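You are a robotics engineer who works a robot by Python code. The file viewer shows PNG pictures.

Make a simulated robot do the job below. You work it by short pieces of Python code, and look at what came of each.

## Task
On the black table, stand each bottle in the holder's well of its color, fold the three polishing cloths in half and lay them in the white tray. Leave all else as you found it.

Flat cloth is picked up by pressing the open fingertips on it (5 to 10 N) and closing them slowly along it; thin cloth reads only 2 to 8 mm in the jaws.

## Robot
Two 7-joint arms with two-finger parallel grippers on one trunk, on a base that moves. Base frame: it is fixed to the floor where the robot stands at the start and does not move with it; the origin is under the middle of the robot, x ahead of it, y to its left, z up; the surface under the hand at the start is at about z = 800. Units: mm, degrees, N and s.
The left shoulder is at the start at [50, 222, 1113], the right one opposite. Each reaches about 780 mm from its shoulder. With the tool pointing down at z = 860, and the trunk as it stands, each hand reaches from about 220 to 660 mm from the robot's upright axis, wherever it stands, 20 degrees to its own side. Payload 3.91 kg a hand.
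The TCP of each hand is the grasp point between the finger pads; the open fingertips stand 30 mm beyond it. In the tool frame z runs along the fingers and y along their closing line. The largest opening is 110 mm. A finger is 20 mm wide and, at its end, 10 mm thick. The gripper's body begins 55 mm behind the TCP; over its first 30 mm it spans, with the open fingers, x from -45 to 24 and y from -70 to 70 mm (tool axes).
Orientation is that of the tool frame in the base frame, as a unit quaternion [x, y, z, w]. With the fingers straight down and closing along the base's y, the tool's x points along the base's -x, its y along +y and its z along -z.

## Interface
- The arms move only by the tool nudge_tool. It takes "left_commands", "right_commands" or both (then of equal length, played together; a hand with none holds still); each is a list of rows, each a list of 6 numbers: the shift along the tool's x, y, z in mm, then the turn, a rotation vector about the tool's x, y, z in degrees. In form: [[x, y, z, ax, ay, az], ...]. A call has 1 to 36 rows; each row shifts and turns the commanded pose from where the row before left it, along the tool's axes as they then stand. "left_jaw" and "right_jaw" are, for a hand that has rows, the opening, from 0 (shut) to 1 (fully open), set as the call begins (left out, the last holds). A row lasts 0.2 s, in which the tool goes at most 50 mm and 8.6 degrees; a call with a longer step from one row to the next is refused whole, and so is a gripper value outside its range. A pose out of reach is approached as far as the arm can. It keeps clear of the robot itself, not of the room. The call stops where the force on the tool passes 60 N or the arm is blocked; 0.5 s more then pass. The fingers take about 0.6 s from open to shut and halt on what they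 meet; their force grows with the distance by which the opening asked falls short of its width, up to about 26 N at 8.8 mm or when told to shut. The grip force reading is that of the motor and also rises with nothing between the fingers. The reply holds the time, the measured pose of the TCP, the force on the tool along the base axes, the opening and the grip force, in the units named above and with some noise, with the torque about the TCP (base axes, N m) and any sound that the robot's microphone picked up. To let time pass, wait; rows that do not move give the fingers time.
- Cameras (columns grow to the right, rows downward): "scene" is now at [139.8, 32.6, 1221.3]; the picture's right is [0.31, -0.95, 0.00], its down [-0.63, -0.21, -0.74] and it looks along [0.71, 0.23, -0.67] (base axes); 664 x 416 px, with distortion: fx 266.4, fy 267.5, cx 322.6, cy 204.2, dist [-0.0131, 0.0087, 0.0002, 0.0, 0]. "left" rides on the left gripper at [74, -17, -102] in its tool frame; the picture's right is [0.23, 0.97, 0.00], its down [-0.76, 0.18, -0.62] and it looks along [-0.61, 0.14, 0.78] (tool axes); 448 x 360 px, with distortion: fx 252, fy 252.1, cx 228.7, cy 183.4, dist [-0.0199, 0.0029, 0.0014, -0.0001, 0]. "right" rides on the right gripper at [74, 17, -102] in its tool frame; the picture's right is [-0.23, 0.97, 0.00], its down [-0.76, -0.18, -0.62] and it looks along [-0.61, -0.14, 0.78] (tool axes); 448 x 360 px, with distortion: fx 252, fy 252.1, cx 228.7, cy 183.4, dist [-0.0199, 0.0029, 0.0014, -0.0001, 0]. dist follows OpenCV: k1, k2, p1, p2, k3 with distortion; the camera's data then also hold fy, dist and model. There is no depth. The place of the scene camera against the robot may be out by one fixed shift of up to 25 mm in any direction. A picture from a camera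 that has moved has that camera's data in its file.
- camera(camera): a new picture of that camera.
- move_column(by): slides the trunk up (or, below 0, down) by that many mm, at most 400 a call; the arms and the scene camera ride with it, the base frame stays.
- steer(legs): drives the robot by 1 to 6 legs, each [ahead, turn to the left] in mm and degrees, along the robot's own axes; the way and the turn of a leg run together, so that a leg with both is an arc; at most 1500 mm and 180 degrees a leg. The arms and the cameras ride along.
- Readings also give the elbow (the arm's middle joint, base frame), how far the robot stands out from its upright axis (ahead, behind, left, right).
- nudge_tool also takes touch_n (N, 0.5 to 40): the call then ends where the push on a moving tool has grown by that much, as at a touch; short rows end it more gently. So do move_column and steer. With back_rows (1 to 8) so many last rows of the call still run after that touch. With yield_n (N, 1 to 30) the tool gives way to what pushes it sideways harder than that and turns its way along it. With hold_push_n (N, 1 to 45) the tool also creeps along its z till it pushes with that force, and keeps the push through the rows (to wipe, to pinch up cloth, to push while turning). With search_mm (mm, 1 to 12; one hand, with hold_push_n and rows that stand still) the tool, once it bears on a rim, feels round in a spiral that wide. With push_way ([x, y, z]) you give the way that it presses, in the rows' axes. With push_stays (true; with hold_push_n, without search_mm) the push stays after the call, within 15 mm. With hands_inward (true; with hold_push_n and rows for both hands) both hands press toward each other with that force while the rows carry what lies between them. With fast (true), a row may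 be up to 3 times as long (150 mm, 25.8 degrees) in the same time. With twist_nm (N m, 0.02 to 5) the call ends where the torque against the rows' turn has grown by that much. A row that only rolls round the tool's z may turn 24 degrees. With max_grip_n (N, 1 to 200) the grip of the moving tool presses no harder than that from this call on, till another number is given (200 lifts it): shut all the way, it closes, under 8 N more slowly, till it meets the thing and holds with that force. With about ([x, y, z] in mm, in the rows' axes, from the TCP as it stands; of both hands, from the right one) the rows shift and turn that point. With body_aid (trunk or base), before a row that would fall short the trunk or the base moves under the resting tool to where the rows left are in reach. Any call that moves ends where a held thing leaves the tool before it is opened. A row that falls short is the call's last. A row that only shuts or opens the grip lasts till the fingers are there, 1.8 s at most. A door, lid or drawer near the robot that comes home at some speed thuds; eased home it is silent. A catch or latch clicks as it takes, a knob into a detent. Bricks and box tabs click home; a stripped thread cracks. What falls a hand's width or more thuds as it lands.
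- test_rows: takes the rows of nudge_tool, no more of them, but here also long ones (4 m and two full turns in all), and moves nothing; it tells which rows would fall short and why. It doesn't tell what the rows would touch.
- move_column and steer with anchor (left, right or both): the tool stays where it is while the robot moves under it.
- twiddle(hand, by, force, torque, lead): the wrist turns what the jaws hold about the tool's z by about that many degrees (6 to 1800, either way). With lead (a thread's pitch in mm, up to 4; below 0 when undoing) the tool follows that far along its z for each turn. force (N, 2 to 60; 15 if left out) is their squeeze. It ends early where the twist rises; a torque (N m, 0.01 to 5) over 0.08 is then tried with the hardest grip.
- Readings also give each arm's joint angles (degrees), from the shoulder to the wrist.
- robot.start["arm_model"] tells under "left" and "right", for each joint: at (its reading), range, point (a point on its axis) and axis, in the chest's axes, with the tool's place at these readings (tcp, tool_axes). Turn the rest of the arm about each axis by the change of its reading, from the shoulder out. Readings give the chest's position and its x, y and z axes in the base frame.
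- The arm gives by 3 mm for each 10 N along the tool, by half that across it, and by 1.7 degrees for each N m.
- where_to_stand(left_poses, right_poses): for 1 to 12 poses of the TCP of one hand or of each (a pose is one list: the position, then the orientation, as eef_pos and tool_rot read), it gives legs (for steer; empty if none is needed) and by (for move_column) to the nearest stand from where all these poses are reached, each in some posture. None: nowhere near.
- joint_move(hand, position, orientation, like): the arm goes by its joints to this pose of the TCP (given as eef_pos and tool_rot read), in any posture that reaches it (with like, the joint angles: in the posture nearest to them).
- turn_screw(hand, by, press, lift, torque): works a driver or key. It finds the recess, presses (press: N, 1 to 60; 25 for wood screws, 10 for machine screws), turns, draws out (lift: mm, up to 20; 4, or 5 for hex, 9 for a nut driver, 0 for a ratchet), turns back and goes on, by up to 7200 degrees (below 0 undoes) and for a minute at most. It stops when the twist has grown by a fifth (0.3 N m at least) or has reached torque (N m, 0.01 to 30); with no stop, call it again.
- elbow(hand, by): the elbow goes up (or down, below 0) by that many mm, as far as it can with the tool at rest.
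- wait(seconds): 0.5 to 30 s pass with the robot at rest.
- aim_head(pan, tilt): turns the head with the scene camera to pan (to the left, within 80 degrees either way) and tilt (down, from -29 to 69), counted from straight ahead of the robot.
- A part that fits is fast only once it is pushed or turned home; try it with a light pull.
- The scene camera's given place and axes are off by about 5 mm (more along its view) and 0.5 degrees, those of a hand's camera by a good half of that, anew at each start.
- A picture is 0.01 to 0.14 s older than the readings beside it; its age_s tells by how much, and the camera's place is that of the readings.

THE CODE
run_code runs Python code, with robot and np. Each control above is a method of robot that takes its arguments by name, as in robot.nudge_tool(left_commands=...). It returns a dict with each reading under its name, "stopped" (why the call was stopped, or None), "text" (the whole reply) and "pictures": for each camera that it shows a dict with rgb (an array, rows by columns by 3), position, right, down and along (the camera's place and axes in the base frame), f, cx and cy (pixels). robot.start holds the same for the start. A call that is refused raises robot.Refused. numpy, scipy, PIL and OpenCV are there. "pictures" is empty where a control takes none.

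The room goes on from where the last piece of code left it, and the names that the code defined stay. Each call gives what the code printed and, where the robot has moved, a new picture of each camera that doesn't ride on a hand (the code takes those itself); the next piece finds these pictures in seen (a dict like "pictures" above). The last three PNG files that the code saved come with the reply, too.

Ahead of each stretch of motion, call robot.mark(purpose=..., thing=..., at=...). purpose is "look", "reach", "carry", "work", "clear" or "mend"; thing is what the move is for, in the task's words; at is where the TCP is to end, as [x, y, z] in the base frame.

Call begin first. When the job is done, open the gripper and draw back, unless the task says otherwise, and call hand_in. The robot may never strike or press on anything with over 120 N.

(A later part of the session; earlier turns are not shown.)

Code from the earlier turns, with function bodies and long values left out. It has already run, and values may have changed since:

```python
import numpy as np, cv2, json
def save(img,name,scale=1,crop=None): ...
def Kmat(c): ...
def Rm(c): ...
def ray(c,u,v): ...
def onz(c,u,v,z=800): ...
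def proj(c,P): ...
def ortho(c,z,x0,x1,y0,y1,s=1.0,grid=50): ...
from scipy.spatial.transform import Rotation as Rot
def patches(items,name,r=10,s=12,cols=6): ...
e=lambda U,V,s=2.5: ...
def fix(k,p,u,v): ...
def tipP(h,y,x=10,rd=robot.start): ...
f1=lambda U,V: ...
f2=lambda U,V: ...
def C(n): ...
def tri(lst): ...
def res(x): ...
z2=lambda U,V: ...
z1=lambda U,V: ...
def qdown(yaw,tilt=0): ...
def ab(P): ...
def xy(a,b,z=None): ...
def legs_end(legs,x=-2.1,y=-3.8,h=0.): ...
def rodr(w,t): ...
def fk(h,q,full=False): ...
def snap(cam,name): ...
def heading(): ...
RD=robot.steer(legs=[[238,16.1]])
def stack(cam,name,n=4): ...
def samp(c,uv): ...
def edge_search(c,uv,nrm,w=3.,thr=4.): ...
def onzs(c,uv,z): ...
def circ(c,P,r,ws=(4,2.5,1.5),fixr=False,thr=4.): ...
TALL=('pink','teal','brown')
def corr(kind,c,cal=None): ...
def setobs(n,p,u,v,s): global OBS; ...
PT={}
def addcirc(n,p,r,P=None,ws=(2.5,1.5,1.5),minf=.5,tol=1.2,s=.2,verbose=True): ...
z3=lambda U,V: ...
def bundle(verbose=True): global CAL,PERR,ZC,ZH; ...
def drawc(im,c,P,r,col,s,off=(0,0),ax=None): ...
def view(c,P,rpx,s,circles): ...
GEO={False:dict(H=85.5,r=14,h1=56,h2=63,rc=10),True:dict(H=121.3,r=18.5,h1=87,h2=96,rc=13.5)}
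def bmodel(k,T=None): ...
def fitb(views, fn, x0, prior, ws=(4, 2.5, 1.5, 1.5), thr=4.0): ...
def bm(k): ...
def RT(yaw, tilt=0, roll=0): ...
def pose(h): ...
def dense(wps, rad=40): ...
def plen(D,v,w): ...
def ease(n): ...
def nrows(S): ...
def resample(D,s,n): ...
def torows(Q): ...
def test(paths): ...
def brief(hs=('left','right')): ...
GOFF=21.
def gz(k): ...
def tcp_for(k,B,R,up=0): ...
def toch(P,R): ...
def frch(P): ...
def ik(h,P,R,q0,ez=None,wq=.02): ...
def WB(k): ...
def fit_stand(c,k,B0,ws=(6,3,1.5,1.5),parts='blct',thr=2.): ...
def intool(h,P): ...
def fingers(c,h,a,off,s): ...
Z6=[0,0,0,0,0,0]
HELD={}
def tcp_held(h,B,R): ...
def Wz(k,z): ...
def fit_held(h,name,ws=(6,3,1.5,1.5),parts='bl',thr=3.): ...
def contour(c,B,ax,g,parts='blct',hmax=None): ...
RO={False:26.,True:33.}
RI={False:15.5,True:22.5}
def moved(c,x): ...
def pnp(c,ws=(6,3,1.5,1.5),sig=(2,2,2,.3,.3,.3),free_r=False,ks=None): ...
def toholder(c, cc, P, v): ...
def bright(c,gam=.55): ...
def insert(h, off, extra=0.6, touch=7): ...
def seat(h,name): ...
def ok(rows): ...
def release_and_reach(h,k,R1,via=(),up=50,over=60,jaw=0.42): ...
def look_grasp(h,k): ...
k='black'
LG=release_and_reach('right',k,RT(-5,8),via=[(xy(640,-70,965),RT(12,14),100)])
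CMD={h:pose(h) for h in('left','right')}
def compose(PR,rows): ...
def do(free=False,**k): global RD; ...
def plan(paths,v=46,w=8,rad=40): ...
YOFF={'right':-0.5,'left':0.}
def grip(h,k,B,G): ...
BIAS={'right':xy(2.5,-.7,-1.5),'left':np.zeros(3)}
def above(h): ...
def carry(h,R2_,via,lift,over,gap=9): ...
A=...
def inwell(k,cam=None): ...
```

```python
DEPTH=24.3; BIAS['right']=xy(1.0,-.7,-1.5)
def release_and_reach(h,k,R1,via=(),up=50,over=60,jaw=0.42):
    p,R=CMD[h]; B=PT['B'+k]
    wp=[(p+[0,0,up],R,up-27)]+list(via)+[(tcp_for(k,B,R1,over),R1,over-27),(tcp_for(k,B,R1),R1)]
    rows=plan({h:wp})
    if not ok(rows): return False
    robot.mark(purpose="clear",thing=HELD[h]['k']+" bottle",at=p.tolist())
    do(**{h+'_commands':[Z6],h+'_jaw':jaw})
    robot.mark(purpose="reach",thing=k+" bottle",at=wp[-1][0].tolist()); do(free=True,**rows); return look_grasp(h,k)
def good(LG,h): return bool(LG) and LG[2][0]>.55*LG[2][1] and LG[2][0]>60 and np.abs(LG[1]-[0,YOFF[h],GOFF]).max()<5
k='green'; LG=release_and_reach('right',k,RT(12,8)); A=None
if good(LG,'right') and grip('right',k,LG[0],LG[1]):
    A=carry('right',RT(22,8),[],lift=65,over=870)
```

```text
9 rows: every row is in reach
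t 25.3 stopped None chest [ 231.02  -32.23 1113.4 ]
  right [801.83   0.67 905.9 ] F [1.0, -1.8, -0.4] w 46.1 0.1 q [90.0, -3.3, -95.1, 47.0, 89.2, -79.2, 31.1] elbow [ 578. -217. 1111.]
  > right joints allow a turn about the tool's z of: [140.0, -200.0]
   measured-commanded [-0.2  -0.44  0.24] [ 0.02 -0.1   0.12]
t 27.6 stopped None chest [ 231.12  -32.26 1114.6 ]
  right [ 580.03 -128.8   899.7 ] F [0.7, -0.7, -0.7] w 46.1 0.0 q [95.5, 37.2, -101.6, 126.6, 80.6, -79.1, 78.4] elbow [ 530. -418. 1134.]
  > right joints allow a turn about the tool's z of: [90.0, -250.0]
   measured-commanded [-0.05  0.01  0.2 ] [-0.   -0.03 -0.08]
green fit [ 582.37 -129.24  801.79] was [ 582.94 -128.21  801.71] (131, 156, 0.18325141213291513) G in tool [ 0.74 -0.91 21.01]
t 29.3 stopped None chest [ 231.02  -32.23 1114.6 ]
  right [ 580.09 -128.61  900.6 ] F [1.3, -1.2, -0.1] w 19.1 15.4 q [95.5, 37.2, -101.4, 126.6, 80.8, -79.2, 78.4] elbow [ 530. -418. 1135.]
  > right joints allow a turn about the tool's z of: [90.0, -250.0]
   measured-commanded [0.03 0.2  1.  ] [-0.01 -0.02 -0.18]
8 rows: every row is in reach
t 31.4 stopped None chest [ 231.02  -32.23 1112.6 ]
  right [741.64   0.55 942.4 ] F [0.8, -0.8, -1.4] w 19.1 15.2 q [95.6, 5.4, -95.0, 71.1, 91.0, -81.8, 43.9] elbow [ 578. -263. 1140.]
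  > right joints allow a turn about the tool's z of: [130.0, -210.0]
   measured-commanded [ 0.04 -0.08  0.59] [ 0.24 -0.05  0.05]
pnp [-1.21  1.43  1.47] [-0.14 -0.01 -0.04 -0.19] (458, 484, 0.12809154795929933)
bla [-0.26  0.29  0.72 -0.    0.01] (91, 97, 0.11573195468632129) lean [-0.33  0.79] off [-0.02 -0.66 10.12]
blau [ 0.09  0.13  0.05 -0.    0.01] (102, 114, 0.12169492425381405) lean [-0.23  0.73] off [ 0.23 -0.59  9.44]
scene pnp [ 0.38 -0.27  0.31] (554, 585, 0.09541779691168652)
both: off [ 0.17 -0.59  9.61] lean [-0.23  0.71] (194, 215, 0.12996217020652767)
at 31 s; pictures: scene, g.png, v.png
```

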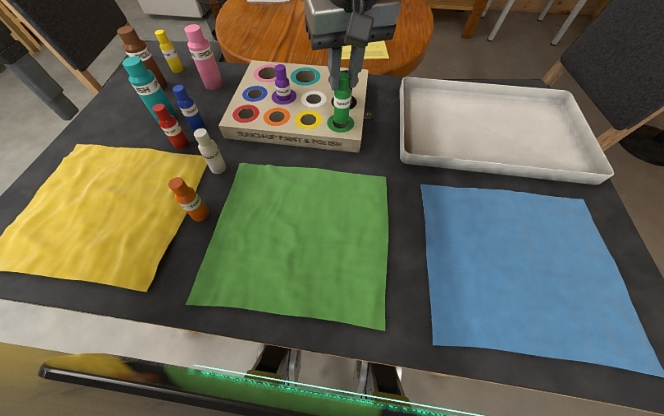

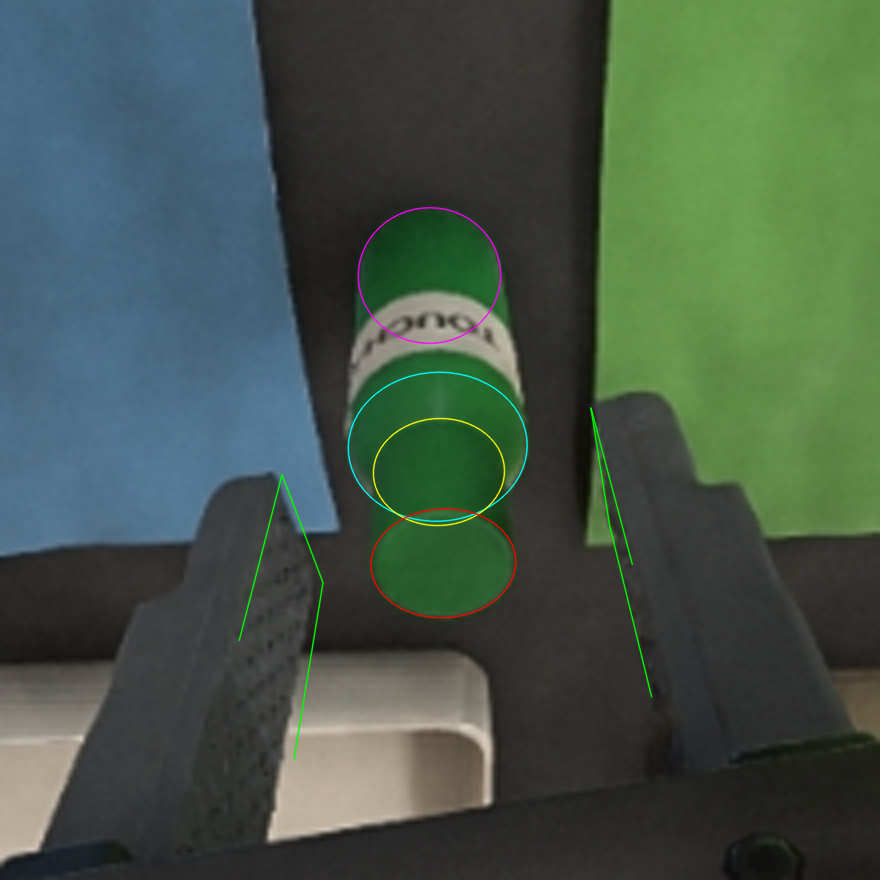

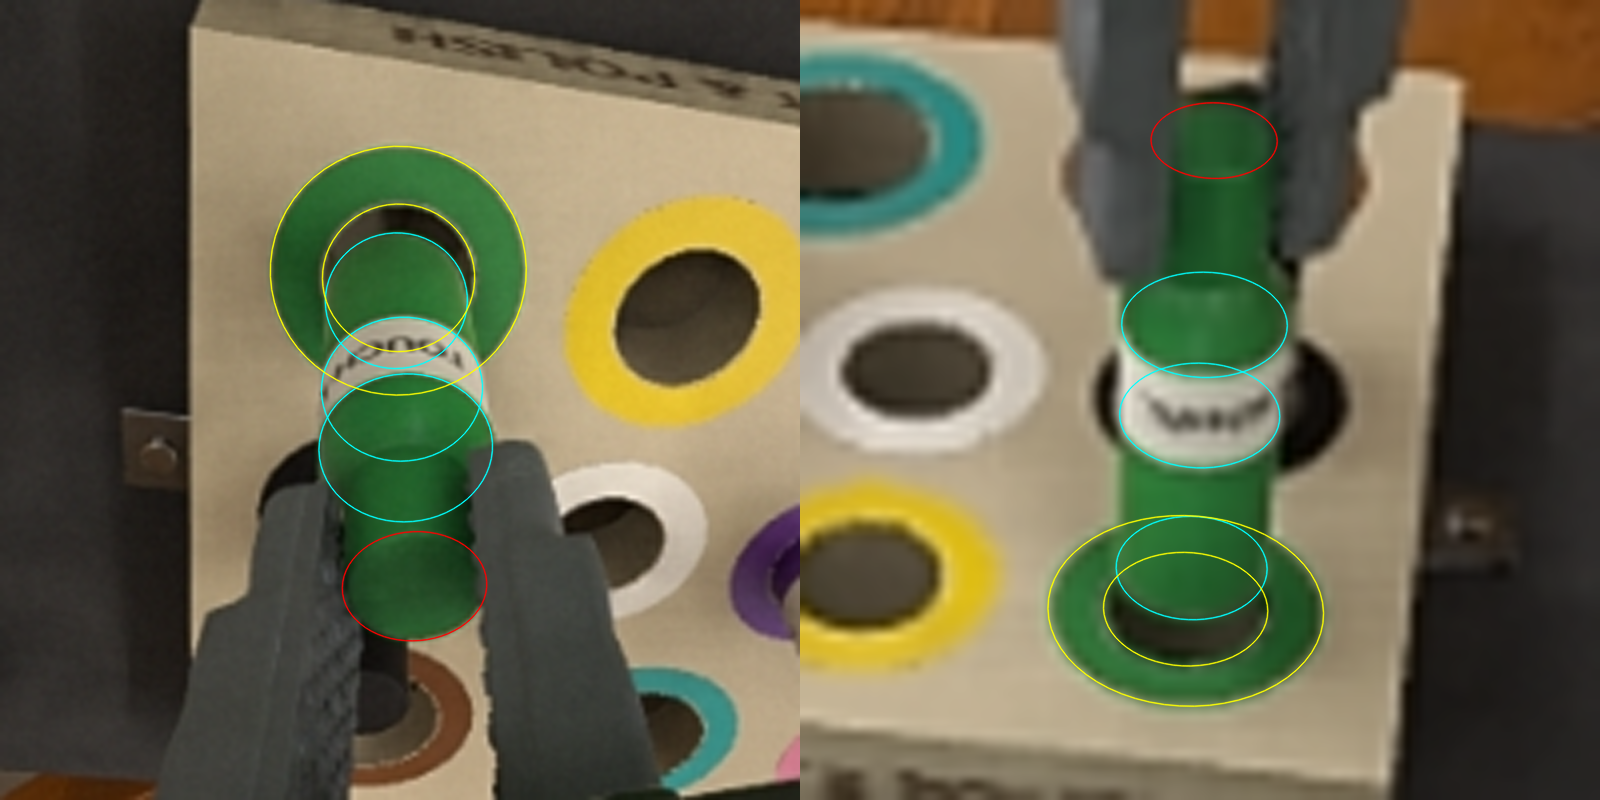

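```python
def insert(h,off,extra=0.6,touch=7):
    p,R=CMD[h]; gap=off[2]; q=p-[off[0],off[1],0]; zs=[4.5,-1,-7,-14,-20,-DEPTH-extra]
    Q=[(p,R)]+[(q+[0,0,z-gap],R) for z in zs if z<gap-2]
    robot.mark(purpose="carry",thing=HELD[h]['k']+" bottle",at=Q[-1][0].tolist())
    do(**{h+'_commands':torows(Q)},touch_n=touch); left=pose(h)[0]-Q[-1][0]; print('short of the aim by',ab(left)); stack(h,'Htmp',2); seat(h,'Htmp'); return left[2]<4
if insert('right',A[0]):
    p,R=CMD['right']; wp=[(p+[0,0,60],R,33),(xy(540,-400,990),RT(90))]; rows=plan({'right':wp})
    if ok(rows):
        robot.mark(purpose="clear",thing="green bottle",at=wp[-1][0].tolist())
        do(right_commands=[Z6],right_jaw=0.42); do(free=True,**rows)
k='teal'; R1=RT(15,20); P1=tcp_for(k,PT['B'+k],R1,65)
print('rows:',test({'left':[(P1,R1)]}))
q0=np.array(RD['left_joint angles'])
for seed in([90,50,-95,90,85,-80,60],[60,55,-70,90,85,-80,60]):
    q1,er,el=ik('left',P1,R1,seed); print(q1,er,el)
    for f in np.linspace(0,1,9):
        P,Ro,pts,_=fk('left',q0+f*(q1-q0),True); print('  ',ab(frch(P)).round(),'tilt',np.degrees(np.arccos(-Ro[2,2])).round(),'elbow',ab(frch(pts[3])).round())
```

```text
t 33.2 stopped None chest [ 230.9  -32.3 1114.4]
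  right [741.53   0.9  908.6 ] F [0.9, -0.7, 2.3] w 19.1 15.7 q [92.7, 5.1, -97.6, 70.9, 89.1, -78.2, 44.4] elbow [ 579. -261. 1126.]
  > right joints allow a turn about the tool's z of: [120.0, -210.0]
   measured-commanded [ 0.09 -0.29  1.  ] [ 0.12 -0.02  0.02]
short of the aim by [ 0.09 -0.29  1.  ]
pnp [-1.21  1.54  1.66] (379, 415, 0.1348168710816987) held [ 0.44  0.06 -0.06  0.    0.01] (51, 54, 0.09388330818839427) bottom-mouth [  0.07  -0.25 -24.31] lean [0.02 0.82]
13 rows: every row is in reach
t 33.8 stopped None chest [ 231.02  -32.23 1114.3 ]
  right [741.56   0.99 907.5 ] F [1.4, 0.3, 0.3] w 46.1 0.1 q [92.6, 5.1, -97.7, 70.9, 89.0, -78.2, 44.5] elbow [ 579. -261. 1125.]
  > right joints allow a turn about the tool's z of: [120.0, -210.0]
   measured-commanded [ 0.11 -0.19 -0.1 ] [ 0.12 -0.02  0.02]
t 36.8 stopped None chest [ 231.02  -32.23 1112.  ]
  right [ 540.04 -400.05  990.5 ] F [1.3, -2.8, -0.6] w 46.1 0.1 q [101.7, 89.8, -86.8, 125.2, 98.9, -102.0, -53.4] elbow [ 303. -552. 1117.]
  > right joints allow a turn about the tool's z of: [220.0, -110.0]
   measured-commanded [ 0.04 -0.05  0.5 ] [-0.14 -0.19  0.09]
rows: every row is in reach
[ 99.54  67.24 -90.57  92.45  81.17 -82.75  40.28] 0.003392569733348099 [ 411.88  456.99 1134.05]
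   [571. 391. 987.] tilt 0.0 elbow [ 300.  486. 1146.]
   [581. 401. 976.] tilt 4.0 elbow [ 297.  488. 1127.]
   [596. 404. 965.] tilt 7.0 elbow [ 303.  488. 1109.]
   [616. 400. 955.] tilt 9.0 elbow [ 315.  486. 1095.]
   [639. 392. 950.] tilt 11.0 elbow [ 333.  483. 1087.]
   [665. 382. 950.] tilt 13.0 elbow [ 354.  478. 1086.]
   [691. 373. 958.] tilt 14.0 elbow [ 376.  472. 1094.]
   [717. 368. 973.] tilt 16.0 elbow [ 396.  465. 1110.]
   [741. 370. 997.] tilt 20.0 elbow [ 412.  457. 1134.]
[ 79.42  65.39 -63.92  92.45  73.36 -91.06  38.4 ] 0.003566707792873648 [ 419.63  453.41 1094.97]
   [571. 391. 987.] tilt 0.0 elbow [ 300.  486. 1146.]
   [582. 404. 980.] tilt 3.0 elbow [ 298.  488. 1126.]
   [596. 411. 971.] tilt 6.0 elbow [ 303.  487. 1107.]
   [614. 412. 963.] tilt 8.0 elbow [ 314.  486. 1091.]
   [636. 408. 959.] tilt 10.0 elbow [ 330.  482. 1079.]
   [661. 400. 958.] tilt 12.0 elbow [ 351.  477. 1073.]
   [687. 390. 964.] tilt 14.0 elbow [ 374.  471. 1073.]
   [714. 379. 977.] tilt 16.0 elbow [ 397.  463. 1080.]
   [741. 370. 997.] tilt 20.0 elbow [ 420.  453. 1095.]
at 37 s; pictures: scene
```

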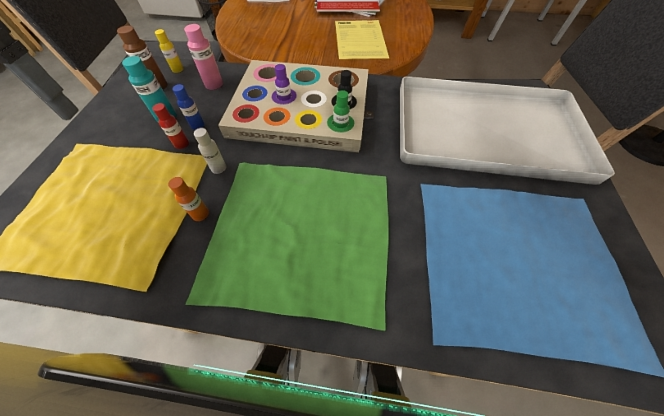

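```python
B=PT['Bteal']; R2_=RT(-9,20)
seq=[(P1,R1),(tcp_for(k,B,R1),R1),(tcp_for(k,B,R1,110),R1),(tcp_for(k,WB(k),R2_,110),R2_),(tcp_for(k,WB(k),R2_),R2_)]
print(test({'left':seq}))
print(test({'left':[(xy(600,380,950),RT(5,5))]+seq}))
```

```text
left hand would fall short: row 4, 5 (row 4: joint 1, 2 at its end (1 is at the shoulder); short by 96.0 mm and 8.0 degrees; another posture of the arm reaches the last pose; with body_aid the robot looks for a place from which the rows are in reach)
left hand would fall short: row 5, 6 (row 5: joint 1, 2 at its end (1 is at the shoulder); short by 96.0 mm and 8.0 degrees; another posture of the arm reaches the last pose; with body_aid the robot looks for a place from which the rows are in reach)
at 37 s; pictures: scene
```

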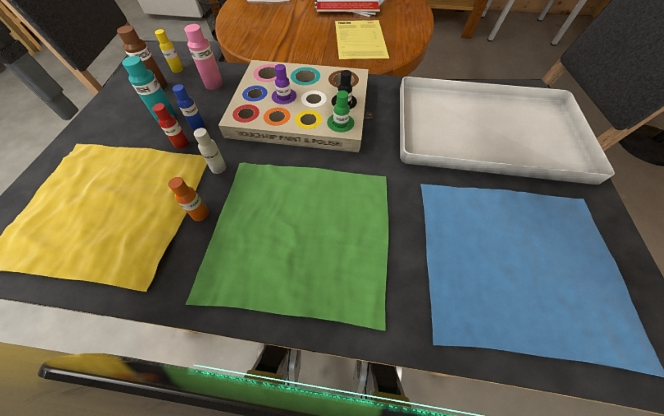

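```python
P1=tcp_for(k,B,R1,75)
robot.mark(purpose="reach",thing="teal bottle",at=tcp_for(k,B,R1).tolist())
RD=robot.joint_move(hand='left',position=P1.tolist(),orientation=R1.as_quat().tolist(),like=[95,67,-85,92,80,-85,40]); brief(['left'])
print(ab(pose('left')[0]-P1)); CMD['left']=(P1,R1); print(test({'left':seq[1:]}))
c=stack('left','Lt0',2); Bn,q=fit_stand(c,k,B,parts='bl'); print(ab(Bn),ab(B),q)
if not RD['stopped'] and np.linalg.norm(Bn-B)<5:
    do(free=True,**plan({'left':[(tcp_for(k,B,R1),R1)]},v=35),left_jaw=0.52); LG=look_grasp('left',k)
```

```text
t 40.3 stopped None chest [ 231.09  -32.35 1113.2 ]
  left [ 740.52  369.54 1007.7 ] F [0.6, 0.5, 0.0] w 110.2 0.0 q [93.3, 66.7, -80.6, 92.1, 78.7, -87.0, 39.9] elbow [ 416.  456. 1124.]
[-0.08 -0.14  0.35]
every row is in reach
[747.91 371.43 801.43] [747.54 371.53 801.43] (29, 38, 0.13407272159685374)
t 41.5 stopped None chest [ 231.02  -32.23 1113.2 ]
  left [740.92 369.84 932.2 ] F [3.6, 1.8, -0.6] w 56.9 0.1 q [84.1, 68.0, -82.8, 93.8, 74.7, -76.6, 41.6] elbow [ 409.  459. 1102.]
  > left joints allow a turn about the tool's z of: [210.0, -130.0]
   measured-commanded [ 0.32  0.16 -0.16] [ 0.01 -0.1   0.23]
teal fit [747.73 371.53 800.56] was [747.54 371.53 801.43] (101, 114, 0.19654839365314794) G in tool [ 0.44 -0.12 21.61]
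at 42 s; pictures: scene, g.png
```

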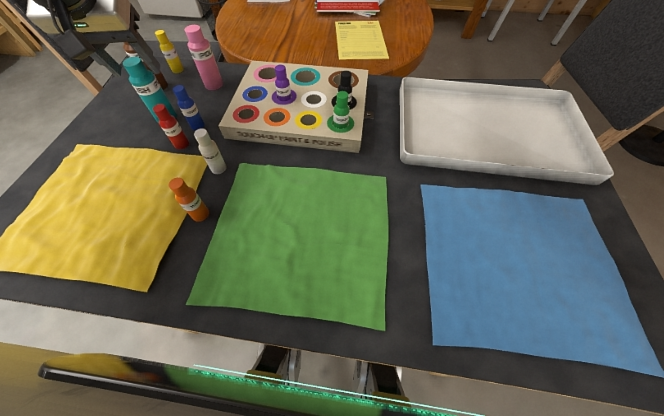

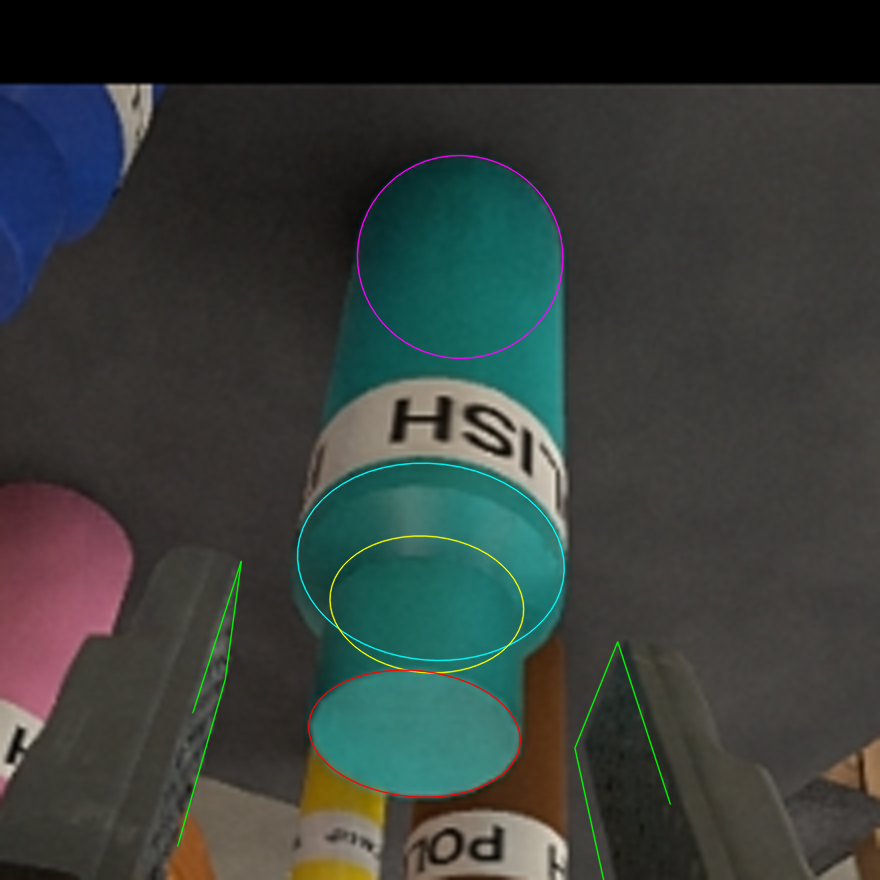

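```python
g=GEO[True]; g.update(r=21.,rc=15.,a0=71,a1=88,h1=92,h2=99); c1=C('leftteal1')
x,M,q=fitb([(c1,0,'blcta')],lambda x,_:(x[:3],[0,0,1],dict(g,a0=x[3],a1=x[4],H=x[5])),np.r_[LG[0],71,88,120.7],np.array([3,3,2,5,5,2]),(7,4,2,1.5,1.5),2.)
print(ab(x[:3]),x[3:],q); g.update(a0=x[3],a1=x[4],H=x[5]); Bn=x[:3]
save(view(c1,Bn+[0,0,55],110,4,bmodel(k,Bn+[0,0,g['H']])+[(Bn+[0,0,g[h_]],21.15,(255,255,255)) for h_ in('a0','a1')]),'g.png')
YOFF['left']=0.4; BIAS['left']=xy(1,0,-1); A=None
if grip('left',k,Bn,intool('left',Bn+[0,0,gz(k)])):
    A=carry('left',RT(-9,20),[(xy(775,310,915),RT(7,20),40),(xy(872,215,900),RT(-2,20),40)],lift=105,over=880)
```

```text
[747.28 371.3  801.79] [ 72.8   86.12 119.74] (129, 149, 0.16114742781656038)
t 43.3 stopped None chest [ 231.02  -32.23 1113.2 ]
  left [740.12 369.96 931.9 ] F [3.0, 1.7, -1.0] w 29.5 15.8 q [84.0, 68.2, -82.8, 94.0, 74.6, -76.6, 41.7] elbow [ 409.  460. 1102.]
  > left joints allow a turn about the tool's z of: [210.0, -130.0]
   measured-commanded [-0.64  0.21 -0.38] [ 0.01 -0.05  0.12]
11 rows: every row is in reach
t 46.0 stopped None chest [ 231.12  -32.26 1111.3 ]
  left [872.59  94.73 973.5 ] F [1.6, 0.5, -2.1] w 29.5 15.0 q [90.9, 18.0, -82.4, 55.7, 77.0, -79.4, 28.7] elbow [ 569.  263. 1118.]
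  > left joints allow a turn about the tool's z of: [200.0, -140.0]
   measured-commanded [ 0.49  0.3  -0.12] [ 0.3   0.17 -0.06]
pnp [-0.37  0.32  1.75] [-0.17  0.48  0.01 -0.34] (138, 143, 0.09452111560478396)
bla [-0.07 -0.9   1.3   0.04 -0.  ] (71, 84, 0.26065142364166316) lean [ 3.03 -0.06] off [-5.61 -0.2  10.03]
blau [ 0.6  -0.72  0.28  0.04 -0.  ] (75, 98, 0.23055339451938844) lean [ 3.17 -0.02] off [-5.19 -0.22  9.  ]
scene pnp [ 0.37 -0.28  0.15] (571, 594, 0.0957353059774548)
both: off [-5.17 -0.4   9.1 ] lean [3.08 0.09] (146, 195, 0.31445815371514546)
at 46 s; pictures: scene, g.png, v.png
```

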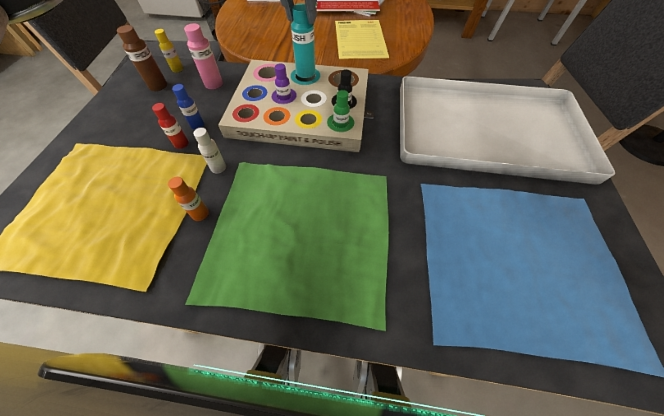

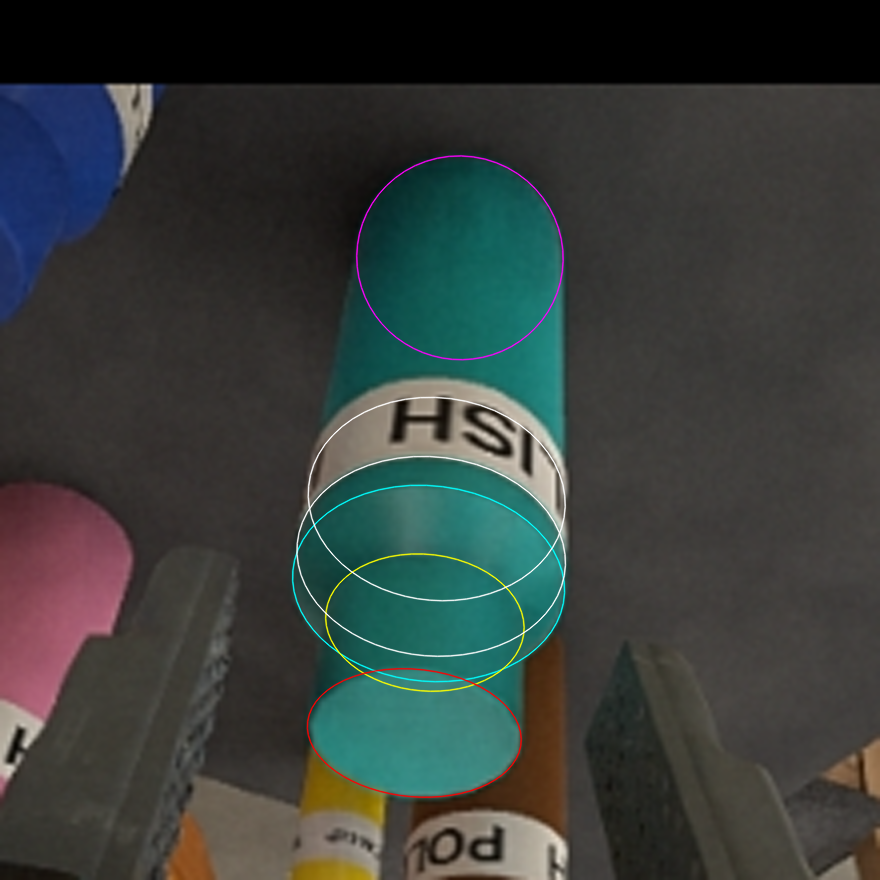

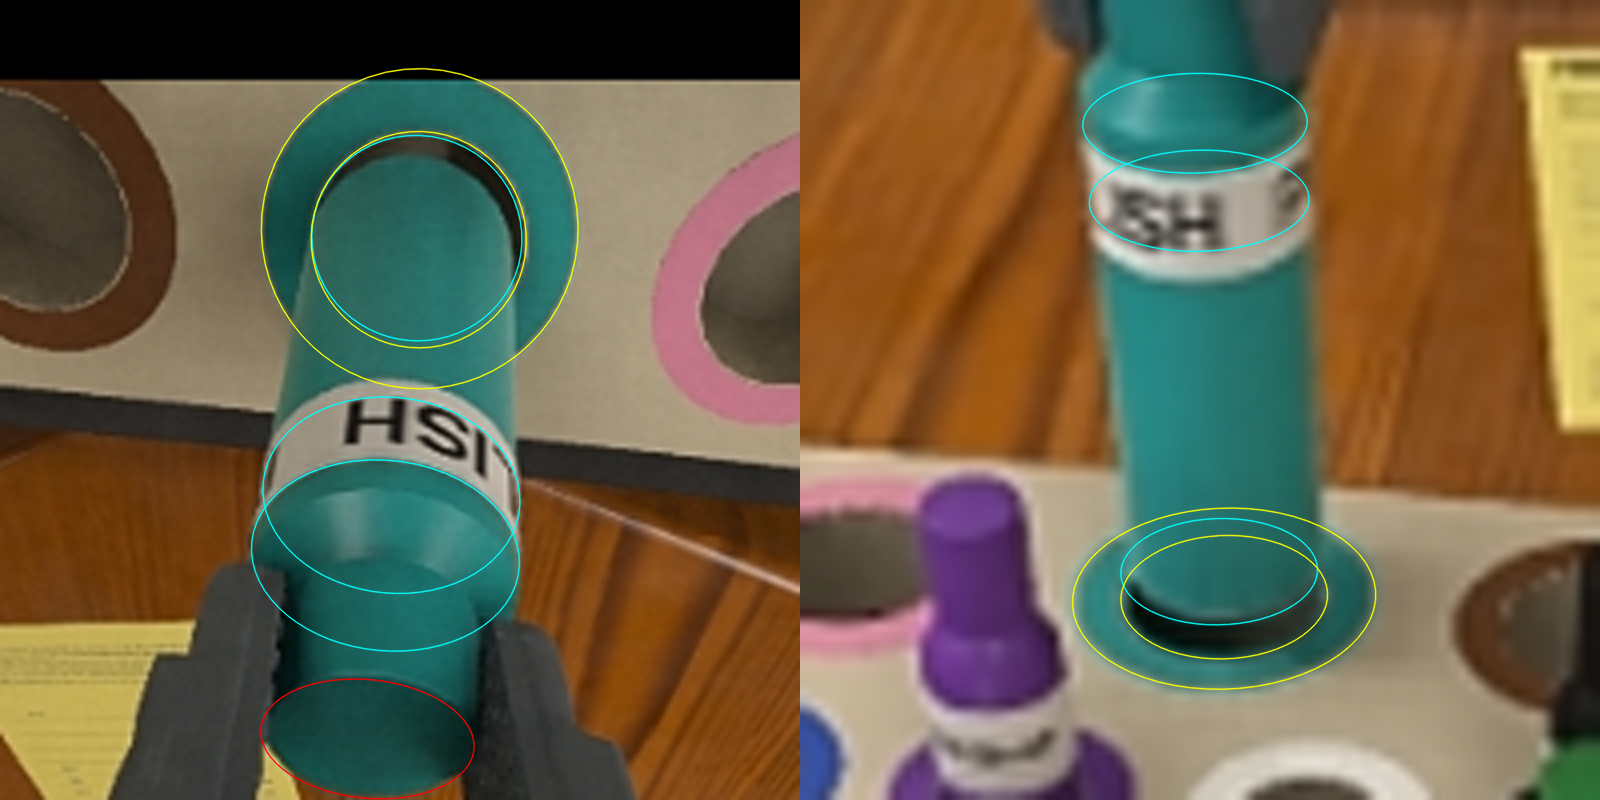

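```python
g.update(a0=68,a1=86,H=120)
x,M,q=fitb([(c1,0,'blcta')],lambda x,_:(x[:3],[0,0,1],dict(g,a0=x[3],a1=x[4])),np.r_[Bn,68,86],np.array([3,3,2,5,5]),(2,1.5,1.5),2.)
print(ab(x[:3]),x[3:],q); g.update(a0=x[3],a1=x[4])
def above(h):
    k=HELD[h]['k']; g=GEO[k in TALL]; name=h+k+'2'; c=stack(h,name,3); cc,x,q=pnp(c); print('pnp',ab(x[:3]),x[3:],q)
    Bw,aw,xh,q=fit_held(h,name,ws=(2.5,2,1.5,1.5),parts='blau',thr=2.); B2,a2=toholder(c,cc,Bw,aw); print('held',xh,q,'lean',np.degrees(ab(a2)[:2]),'off',ab(B2-PT['W'+k]))
    s=stack('scene','Stmp',4); ss,x,qs=pnp(s,(3,1.5,1.5)); print('scene pnp',ab(x[:3]),qs)
    x,M,q3=fitb([(ss,0,'bla'),(cc,0,'blau')],lambda x,_:(x[:3],np.r_[x[3:5],1],g),np.r_[B2,a2[:2]],np.array([1,1,1.,.02,.02]),(1.5,1.5),2.)
    B3=x[:3]; a3=np.r_[x[3:5],1]; print('both: off',ab(B3-PT['W'+k]),'lean',np.degrees(ab(x[3:5])),q3)
    ci=[(B3+a3*h_,g['r'],(0,255,255),a3) for h_ in(0,g['a0'],g['a1'])]+[(B3+a3*g['H'],g['rc'],(255,0,0),a3)]+[(PT['W'+k],r_[k in TALL],(255,255,0)) for r_ in(RO,RI)]
    save(np.hstack([view(cc,B3+[0,0,g['H']*.45],100,4,ci),view(ss,B3+[0,0,35],40,10,ci)]),'v.png'); return B3-PT['W'+k],a3,q3,np.linalg.norm(B3-B2)
A=above('left')
```

```text
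[747.39 371.34 801.46] [68.14 86.31] (140, 155, 0.14742355356590398)
pnp [-0.5   0.41  1.64] [-0.18  0.44 -0.   -0.33] (139, 143, 0.09296211816074938)
held [ 0.51 -0.44 -0.13  0.    0.01] (98, 119, 0.17693642036434373) lean [0.92 0.81] off [-0.98 -1.47  8.42]
scene pnp [ 0.43 -0.24  0.17] (573, 589, 0.09243873008418108)
both: off [-1.17 -1.43  8.71] lean [0.89 0.82] (190, 220, 0.21120824736060742)
at 46 s; pictures: v.png
```

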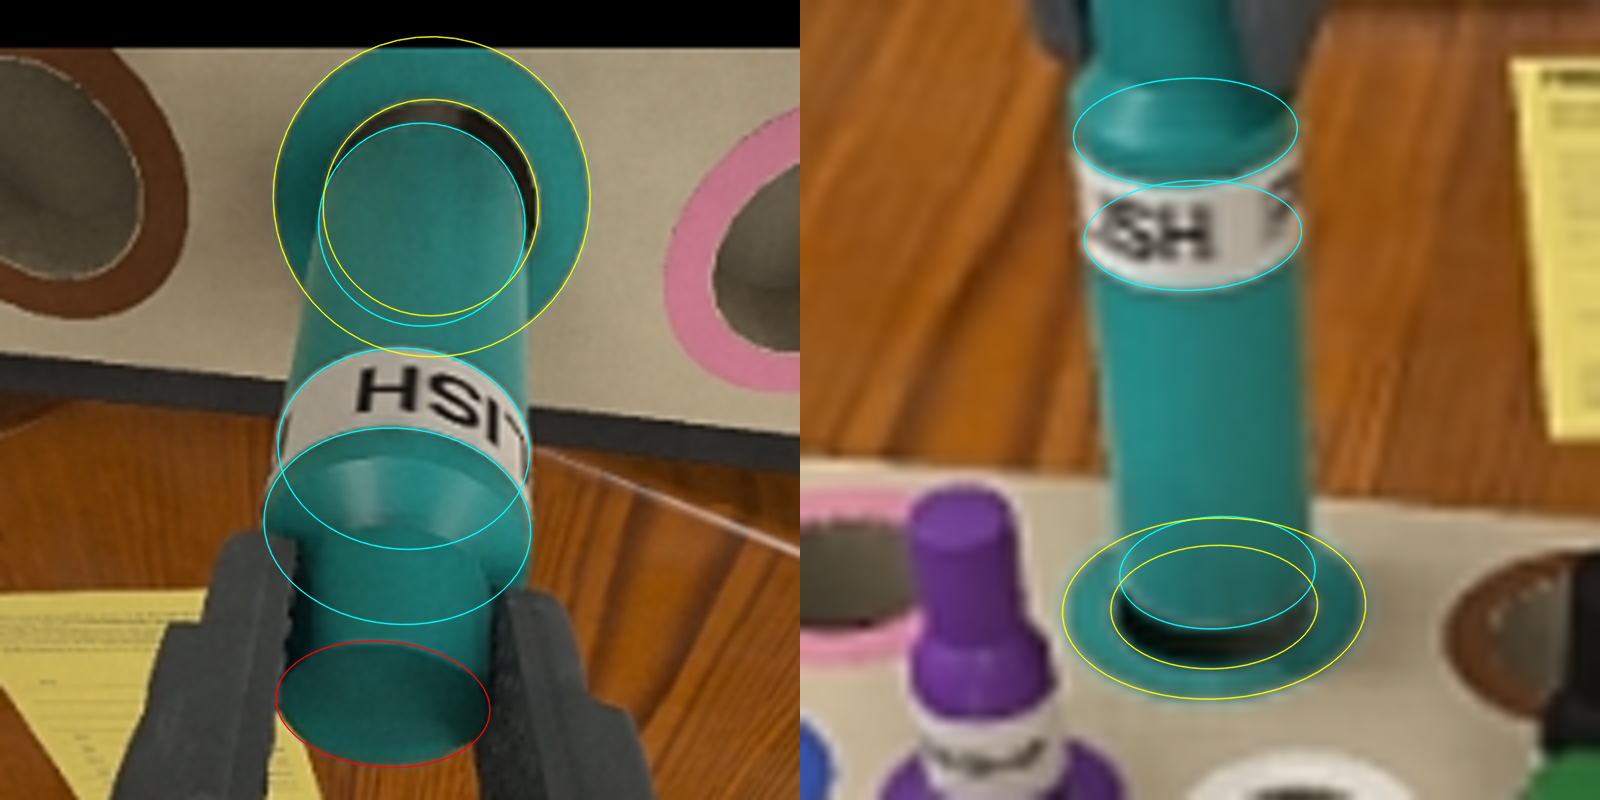

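```python
def seat(h,name):
    c=C(name); k=HELD[h]['k']; cc,x,q=pnp(c); Bw,aw,xh,q2=fit_held(h,name,ws=(2.5,1.5,1.5),parts='au'); B2,a2=toholder(c,cc,Bw,aw)
    print('pnp',ab(x[:3]),q,'held',xh,q2,'bottom-mouth',ab(B2-PT['W'+k]),'lean',np.degrees(ab(a2)[:2]))
def look_grasp(h,k):
    c=stack(h,h+k+'1',3); B=PT['B'+k]; Bn,q=fit_stand(c,k,B,ws=(6,3),parts='blct'); Bn,q=fit_stand(c,k,Bn,ws=(2,1.5,1.5),parts='blcta'); G=intool(h,Bn+[0,0,gz(k)])
    print(k,'fit',ab(Bn),'was',ab(B),q,'G in tool',G)
    a=view(c,B+[0,0,55],110,4,bmodel(k,Bn+[0,0,GEO[k in TALL]['H']])); fingers(c,h,a,np.round(proj(c,B+[0,0,55])[0])-110,4); save(a,'g.png'); return Bn,G,q
def gz(k): return GEO[k in TALL]['H']-(8 if k in TALL else 8)
BIAS['left']=xy(1.5,1,-1)
if insert('left',A[0]):
    k='pink'; A=None; LG=release_and_reach('left',k,RT(10,20),jaw=0.52,up=55)
    if good(LG,'left') and grip('left',k,LG[0],LG[1]):
        A=carry('left',RT(0,20),[],lift=68,over=872)
```

```text
t 47.7 stopped None chest [ 231.12  -32.26 1111.3 ]
  left [873.66  95.88 940.  ] F [1.9, 0.3, -1.7] w 29.5 15.9 q [87.5, 18.3, -82.8, 56.0, 75.2, -76.3, 29.1] elbow [ 569.  265. 1101.]
  > left joints allow a turn about the tool's z of: [200.0, -140.0]
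   measured-commanded [ 0.14 -0.13  0.05] [ 0.15  0.08 -0.03]
short of the aim by [ 0.14 -0.13  0.05]
pnp [-2.08  0.88  1.87] (176, 177, 0.13476108442970036) held [ 0.92 -0.63 -0.28  0.01  0.  ] (48, 53, 0.1756960671184665) bottom-mouth [ -0.81   0.73 -24.23] lean [1.08 0.34]
8 rows: every row is in reach
t 48.2 stopped None chest [ 231.02  -32.23 1111.3 ]
  left [873.71  96.08 940.1 ] F [2.1, 0.2, -0.5] w 57.6 0.2 q [87.5, 18.3, -82.8, 55.9, 75.1, -76.3, 29.0] elbow [ 569.  265. 1101.]
  > left joints allow a turn about the tool's z of: [200.0, -140.0]
   measured-commanded [0.19 0.06 0.15] [ 0.15  0.08 -0.03]
t 50.2 stopped None chest [ 231.12  -32.26 1113.5 ]
  left [863.36 311.91 933.2 ] F [1.9, 0.4, 0.1] w 57.6 0.0 q [85.5, 40.5, -81.3, 58.6, 74.7, -75.5, 28.5] elbow [ 520.  368. 1098.]
  > left joints allow a turn about the tool's z of: [200.0, -140.0]
   measured-commanded [-0.18  0.81  0.04] [0.02 0.01 0.03]
pink fit [870.49 312.15 801.47] was [870.62 312.34 801.43] (132, 155, 0.14849996311619137) G in tool [ 0.11 -1.   20.96]
t 52.0 stopped None chest [ 231.02  -32.23 1113.5 ]
  left [863.4  310.96 934.1 ] F [2.2, -0.2, 0.0] w 28.8 15.0 q [85.6, 40.4, -81.3, 58.6, 74.6, -75.6, 28.6] elbow [ 520.  368. 1098.]
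  > left joints allow a turn about the tool's z of: [200.0, -140.0]
   measured-commanded [-0.05 -0.54  0.92] [0.01 0.01 0.01]
6 rows: every row is in reach
t 53.7 stopped None chest [ 231.22  -32.29 1113.4 ]
  left [872.4  177.01 976.2 ] F [2.0, 0.0, -2.0] w 28.8 14.8 q [91.0, 27.6, -82.8, 59.6, 76.3, -79.9, 32.0] elbow [ 553.  311. 1121.]
  > left joints allow a turn about the tool's z of: [200.0, -140.0]
   measured-commanded [ 0.04 -0.63  0.07] [ 0.05 -0.12 -0.02]
pnp [-1.93 -0.01  0.04] [-0.04  0.04 -0.04 -0.36] (77, 86, 0.1116864491625155)
held [ 0.45 -0.25 -0.14  0.    0.01] (102, 119, 0.19130344772067834) lean [0.04 0.36] off [-0.09 -0.73  7.84]
scene pnp [ 0.81 -0.31  0.35] (563, 592, 0.10046489627131737)
both: off [-0.23 -0.81  8.26] lean [-0.05  0.4 ] (159, 214, 0.2729801894226897)
at 54 s; pictures: scene, g.png, v.png
```

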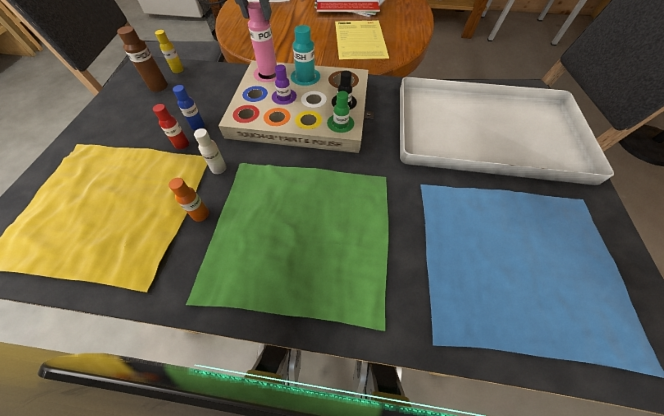

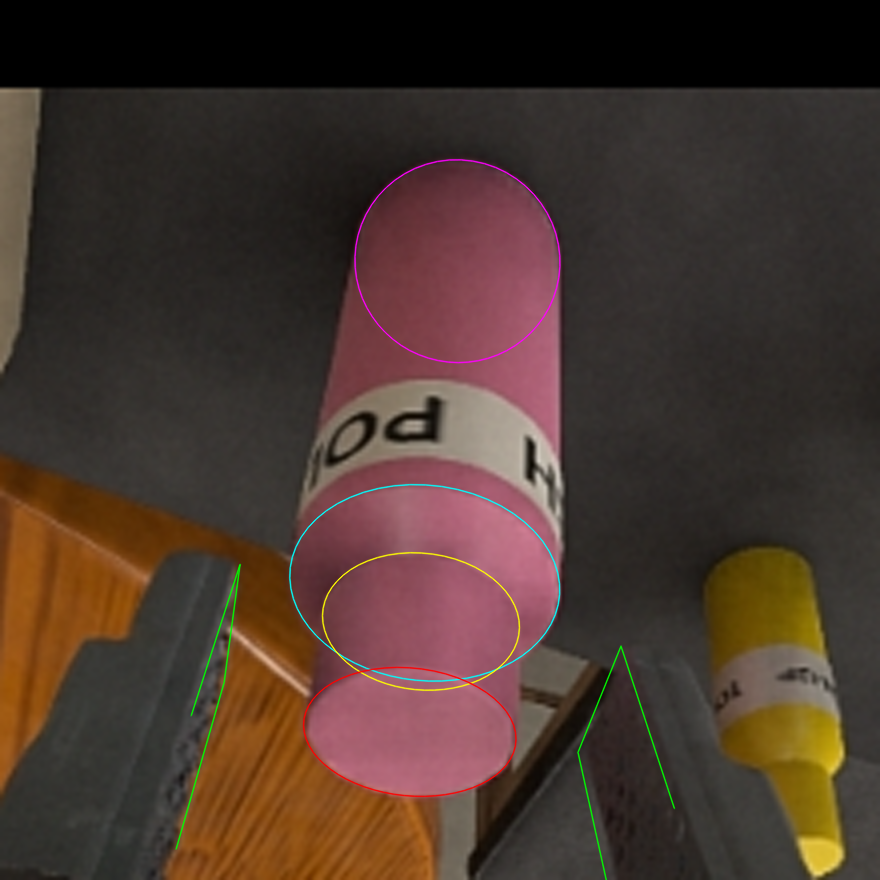

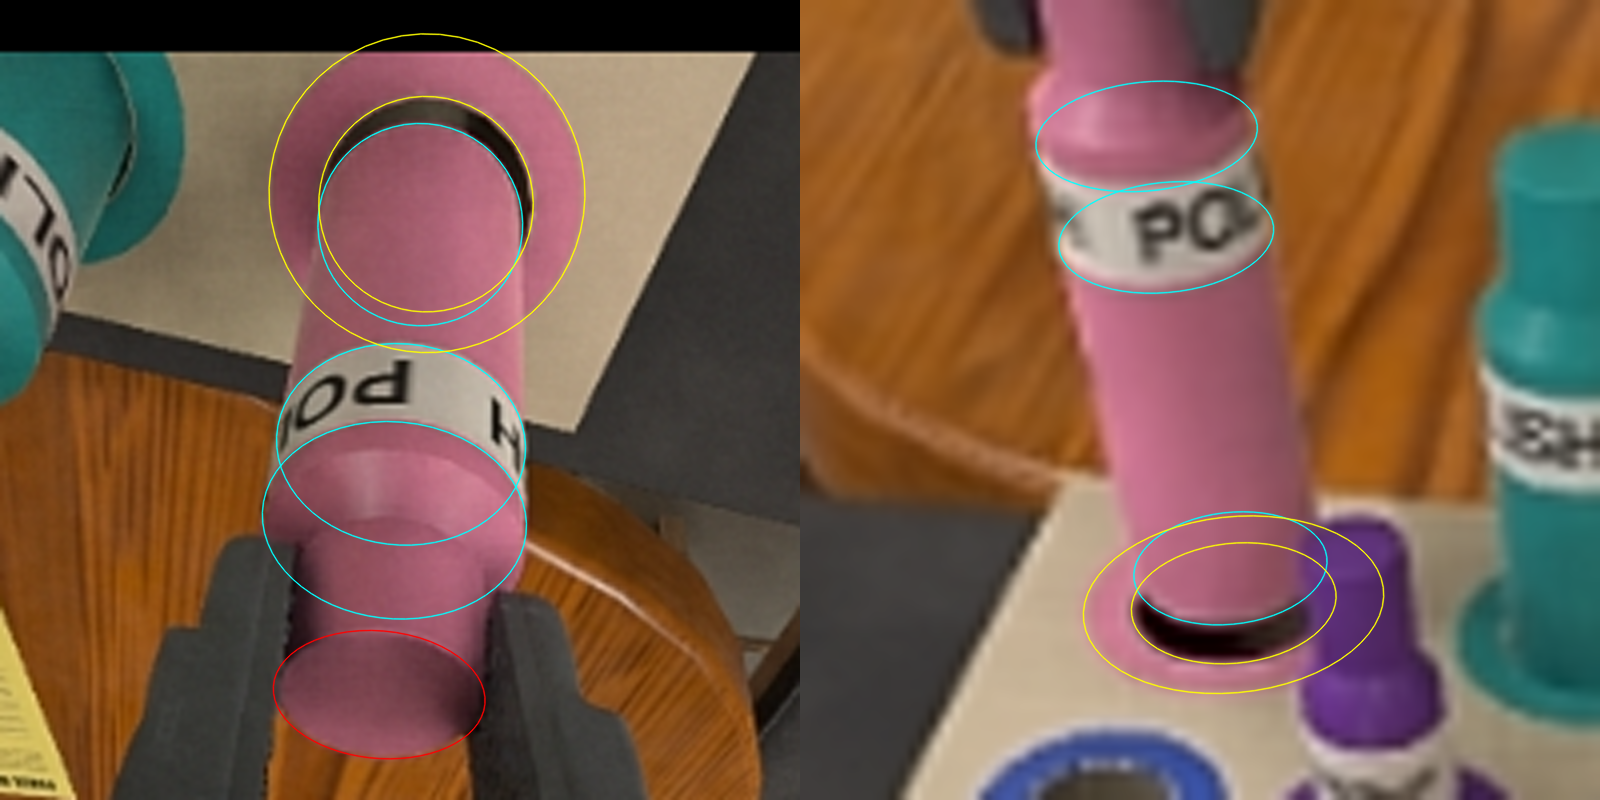

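```python
_pnp=pnp
def pnp(c,*a,**k):
    if abs(c['f']-252)<1:
        d=xy(-1.6,.8,1.6); cc,x,q=_pnp(moved(c,np.r_[d,0,0,0]),*a,**dict(dict(sig=(1,1,.6,.3,.3,.3)),**k)); x=x.copy(); x[:3]+=d; return cc,x,q
    return _pnp(c,*a,**k)
A=above('left')
if A[3]<1.2 and insert('left',A[0]):
    k='brown'; A=None; LG=release_and_reach('left',k,RT(20,25),jaw=0.52,up=55)
    if good(LG,'left') and grip('left',k,LG[0],LG[1]):
        A=carry('left',RT(-14,25),[(xy(865,250,955),RT(5,25),40)],lift=125,over=957) if False else None
        h='left'; R2_=RT(-14,25); p,R=CMD[h]; b=BIAS[h]
        wp=[(p+[0,0,110],R,80),(tcp_held(h,xy(862,260,955),RT(6,25)),RT(6,25),60),(tcp_held(h,Wz(k,955)+b,R2_),R2_,38),(tcp_held(h,Wz(k,844.5)+b,R2_),R2_)]
        rows=plan({h:wp})
        if ok(rows):
            robot.mark(purpose="carry",thing=k+" bottle",at=wp[-1][0].tolist()); do(free=True,**rows); A=above(h)
```

```text
pnp [-1.85  0.01  0.13] [-0.05  0.07 -0.05 -0.38] (77, 84, 0.11079456725422684)
held [ 0.47 -0.24 -0.15  0.    0.01] (101, 120, 0.18543926050460263) lean [0.08 0.37] off [-0.1  -0.74  7.87]
scene pnp [ 0.78 -0.3   0.35] (563, 589, 0.09651155469282384)
both: off [-0.26 -0.83  8.33] lean [-0.02  0.4 ] (157, 212, 0.2735250152354549)
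t 55.4 stopped None chest [ 231.24  -32.19 1113.5 ]
  left [873.13 177.74 942.6 ] F [1.0, -0.3, -2.3] w 28.8 14.5 q [87.5, 27.9, -83.2, 60.0, 74.6, -76.7, 32.6] elbow [ 552.  312. 1104.]
  > left joints allow a turn about the tool's z of: [200.0, -140.0]
   measured-commanded [ 0.49 -0.41 -0.34] [ 0.03 -0.06 -0.01]
short of the aim by [ 0.49 -0.41 -0.34]
pnp [-1.74 -0.37  1.51] (95, 103, 0.13093830960936906) held [ 0.37 -0.36  0.21  0.   -0.01] (48, 52, 0.1931878951341506) bottom-mouth [ -0.09   0.95 -24.29] lean [ 0.34 -0.31]
9 rows: every row is in reach
t 56.0 stopped None chest [ 231.02  -32.23 1113.5 ]
  left [872.28 177.67 943.6 ] F [1.4, 0.1, -1.4] w 56.9 0.1 q [87.5, 28.0, -83.1, 60.3, 74.5, -76.8, 32.8] elbow [ 552.  313. 1104.]
  > left joints allow a turn about the tool's z of: [200.0, -140.0]
   measured-commanded [-0.36 -0.48  0.66] [ 0.03 -0.06 -0.01]
t 58.3 stopped None chest [ 231.    -32.33 1113.8 ]
  left [836.7  435.55 933.4 ] F [1.2, -0.1, -1.6] w 56.9 0.0 q [84.9, 53.6, -82.4, 59.9, 74.2, -68.9, 28.1] elbow [ 473.  418. 1099.]
  > left joints allow a turn about the tool's z of: [200.0, -140.0]
   measured-commanded [-0.72  0.17  0.94] [ 0.15 -0.22 -0.24]
brown fit [846.66 439.23 801.44] was [845.77 438.41 801.43] (136, 154, 0.16255639796006266) G in tool [-1.1   0.11 22.58]
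t 60.0 stopped None chest [ 231.02  -32.23 1113.7 ]
  left [836.77 435.43 933.2 ] F [1.3, 0.1, -1.7] w 29.5 16.0 q [84.8, 53.6, -82.3, 60.0, 74.1, -68.9, 28.1] elbow [ 473.  418. 1099.]
  > left joints allow a turn about the tool's z of: [200.0, -140.0]
   measured-commanded [-0.29 -0.04  0.27] [ 0.07 -0.11 -0.12]
15 rows: every row is in reach
t 63.5 stopped None chest [ 231.12  -32.26 1113.1 ]
  left [870.09  13.23 973.5 ] F [3.6, 1.3, -1.4] w 29.5 15.4 q [89.8, 9.9, -81.8, 55.7, 72.1, -75.3, 32.2] elbow [ 577.  223. 1115.]
  > left joints allow a turn about the tool's z of: [200.0, -140.0]
   measured-commanded [ 0.49 -0.06 -1.8 ] [0.02 0.04 0.1 ]
pnp [-1.66  0.9   1.58] [-0.    0.27 -0.   -0.27] (82, 88, 0.12433409530279789)
held [ 0.79 -0.24  0.26  0.    0.  ] (98, 115, 0.164239859712813) lean [ 0.6  -0.35] off [-0.23  1.65  7.46]
scene pnp [ 0.58 -0.49  0.36] (560, 587, 0.0974873756364617)
both: off [-0.36  1.68  7.67] lean [ 0.57 -0.36] (171, 207, 0.22144994113797453)
at 63 s; pictures: scene, g.png, v.png
```

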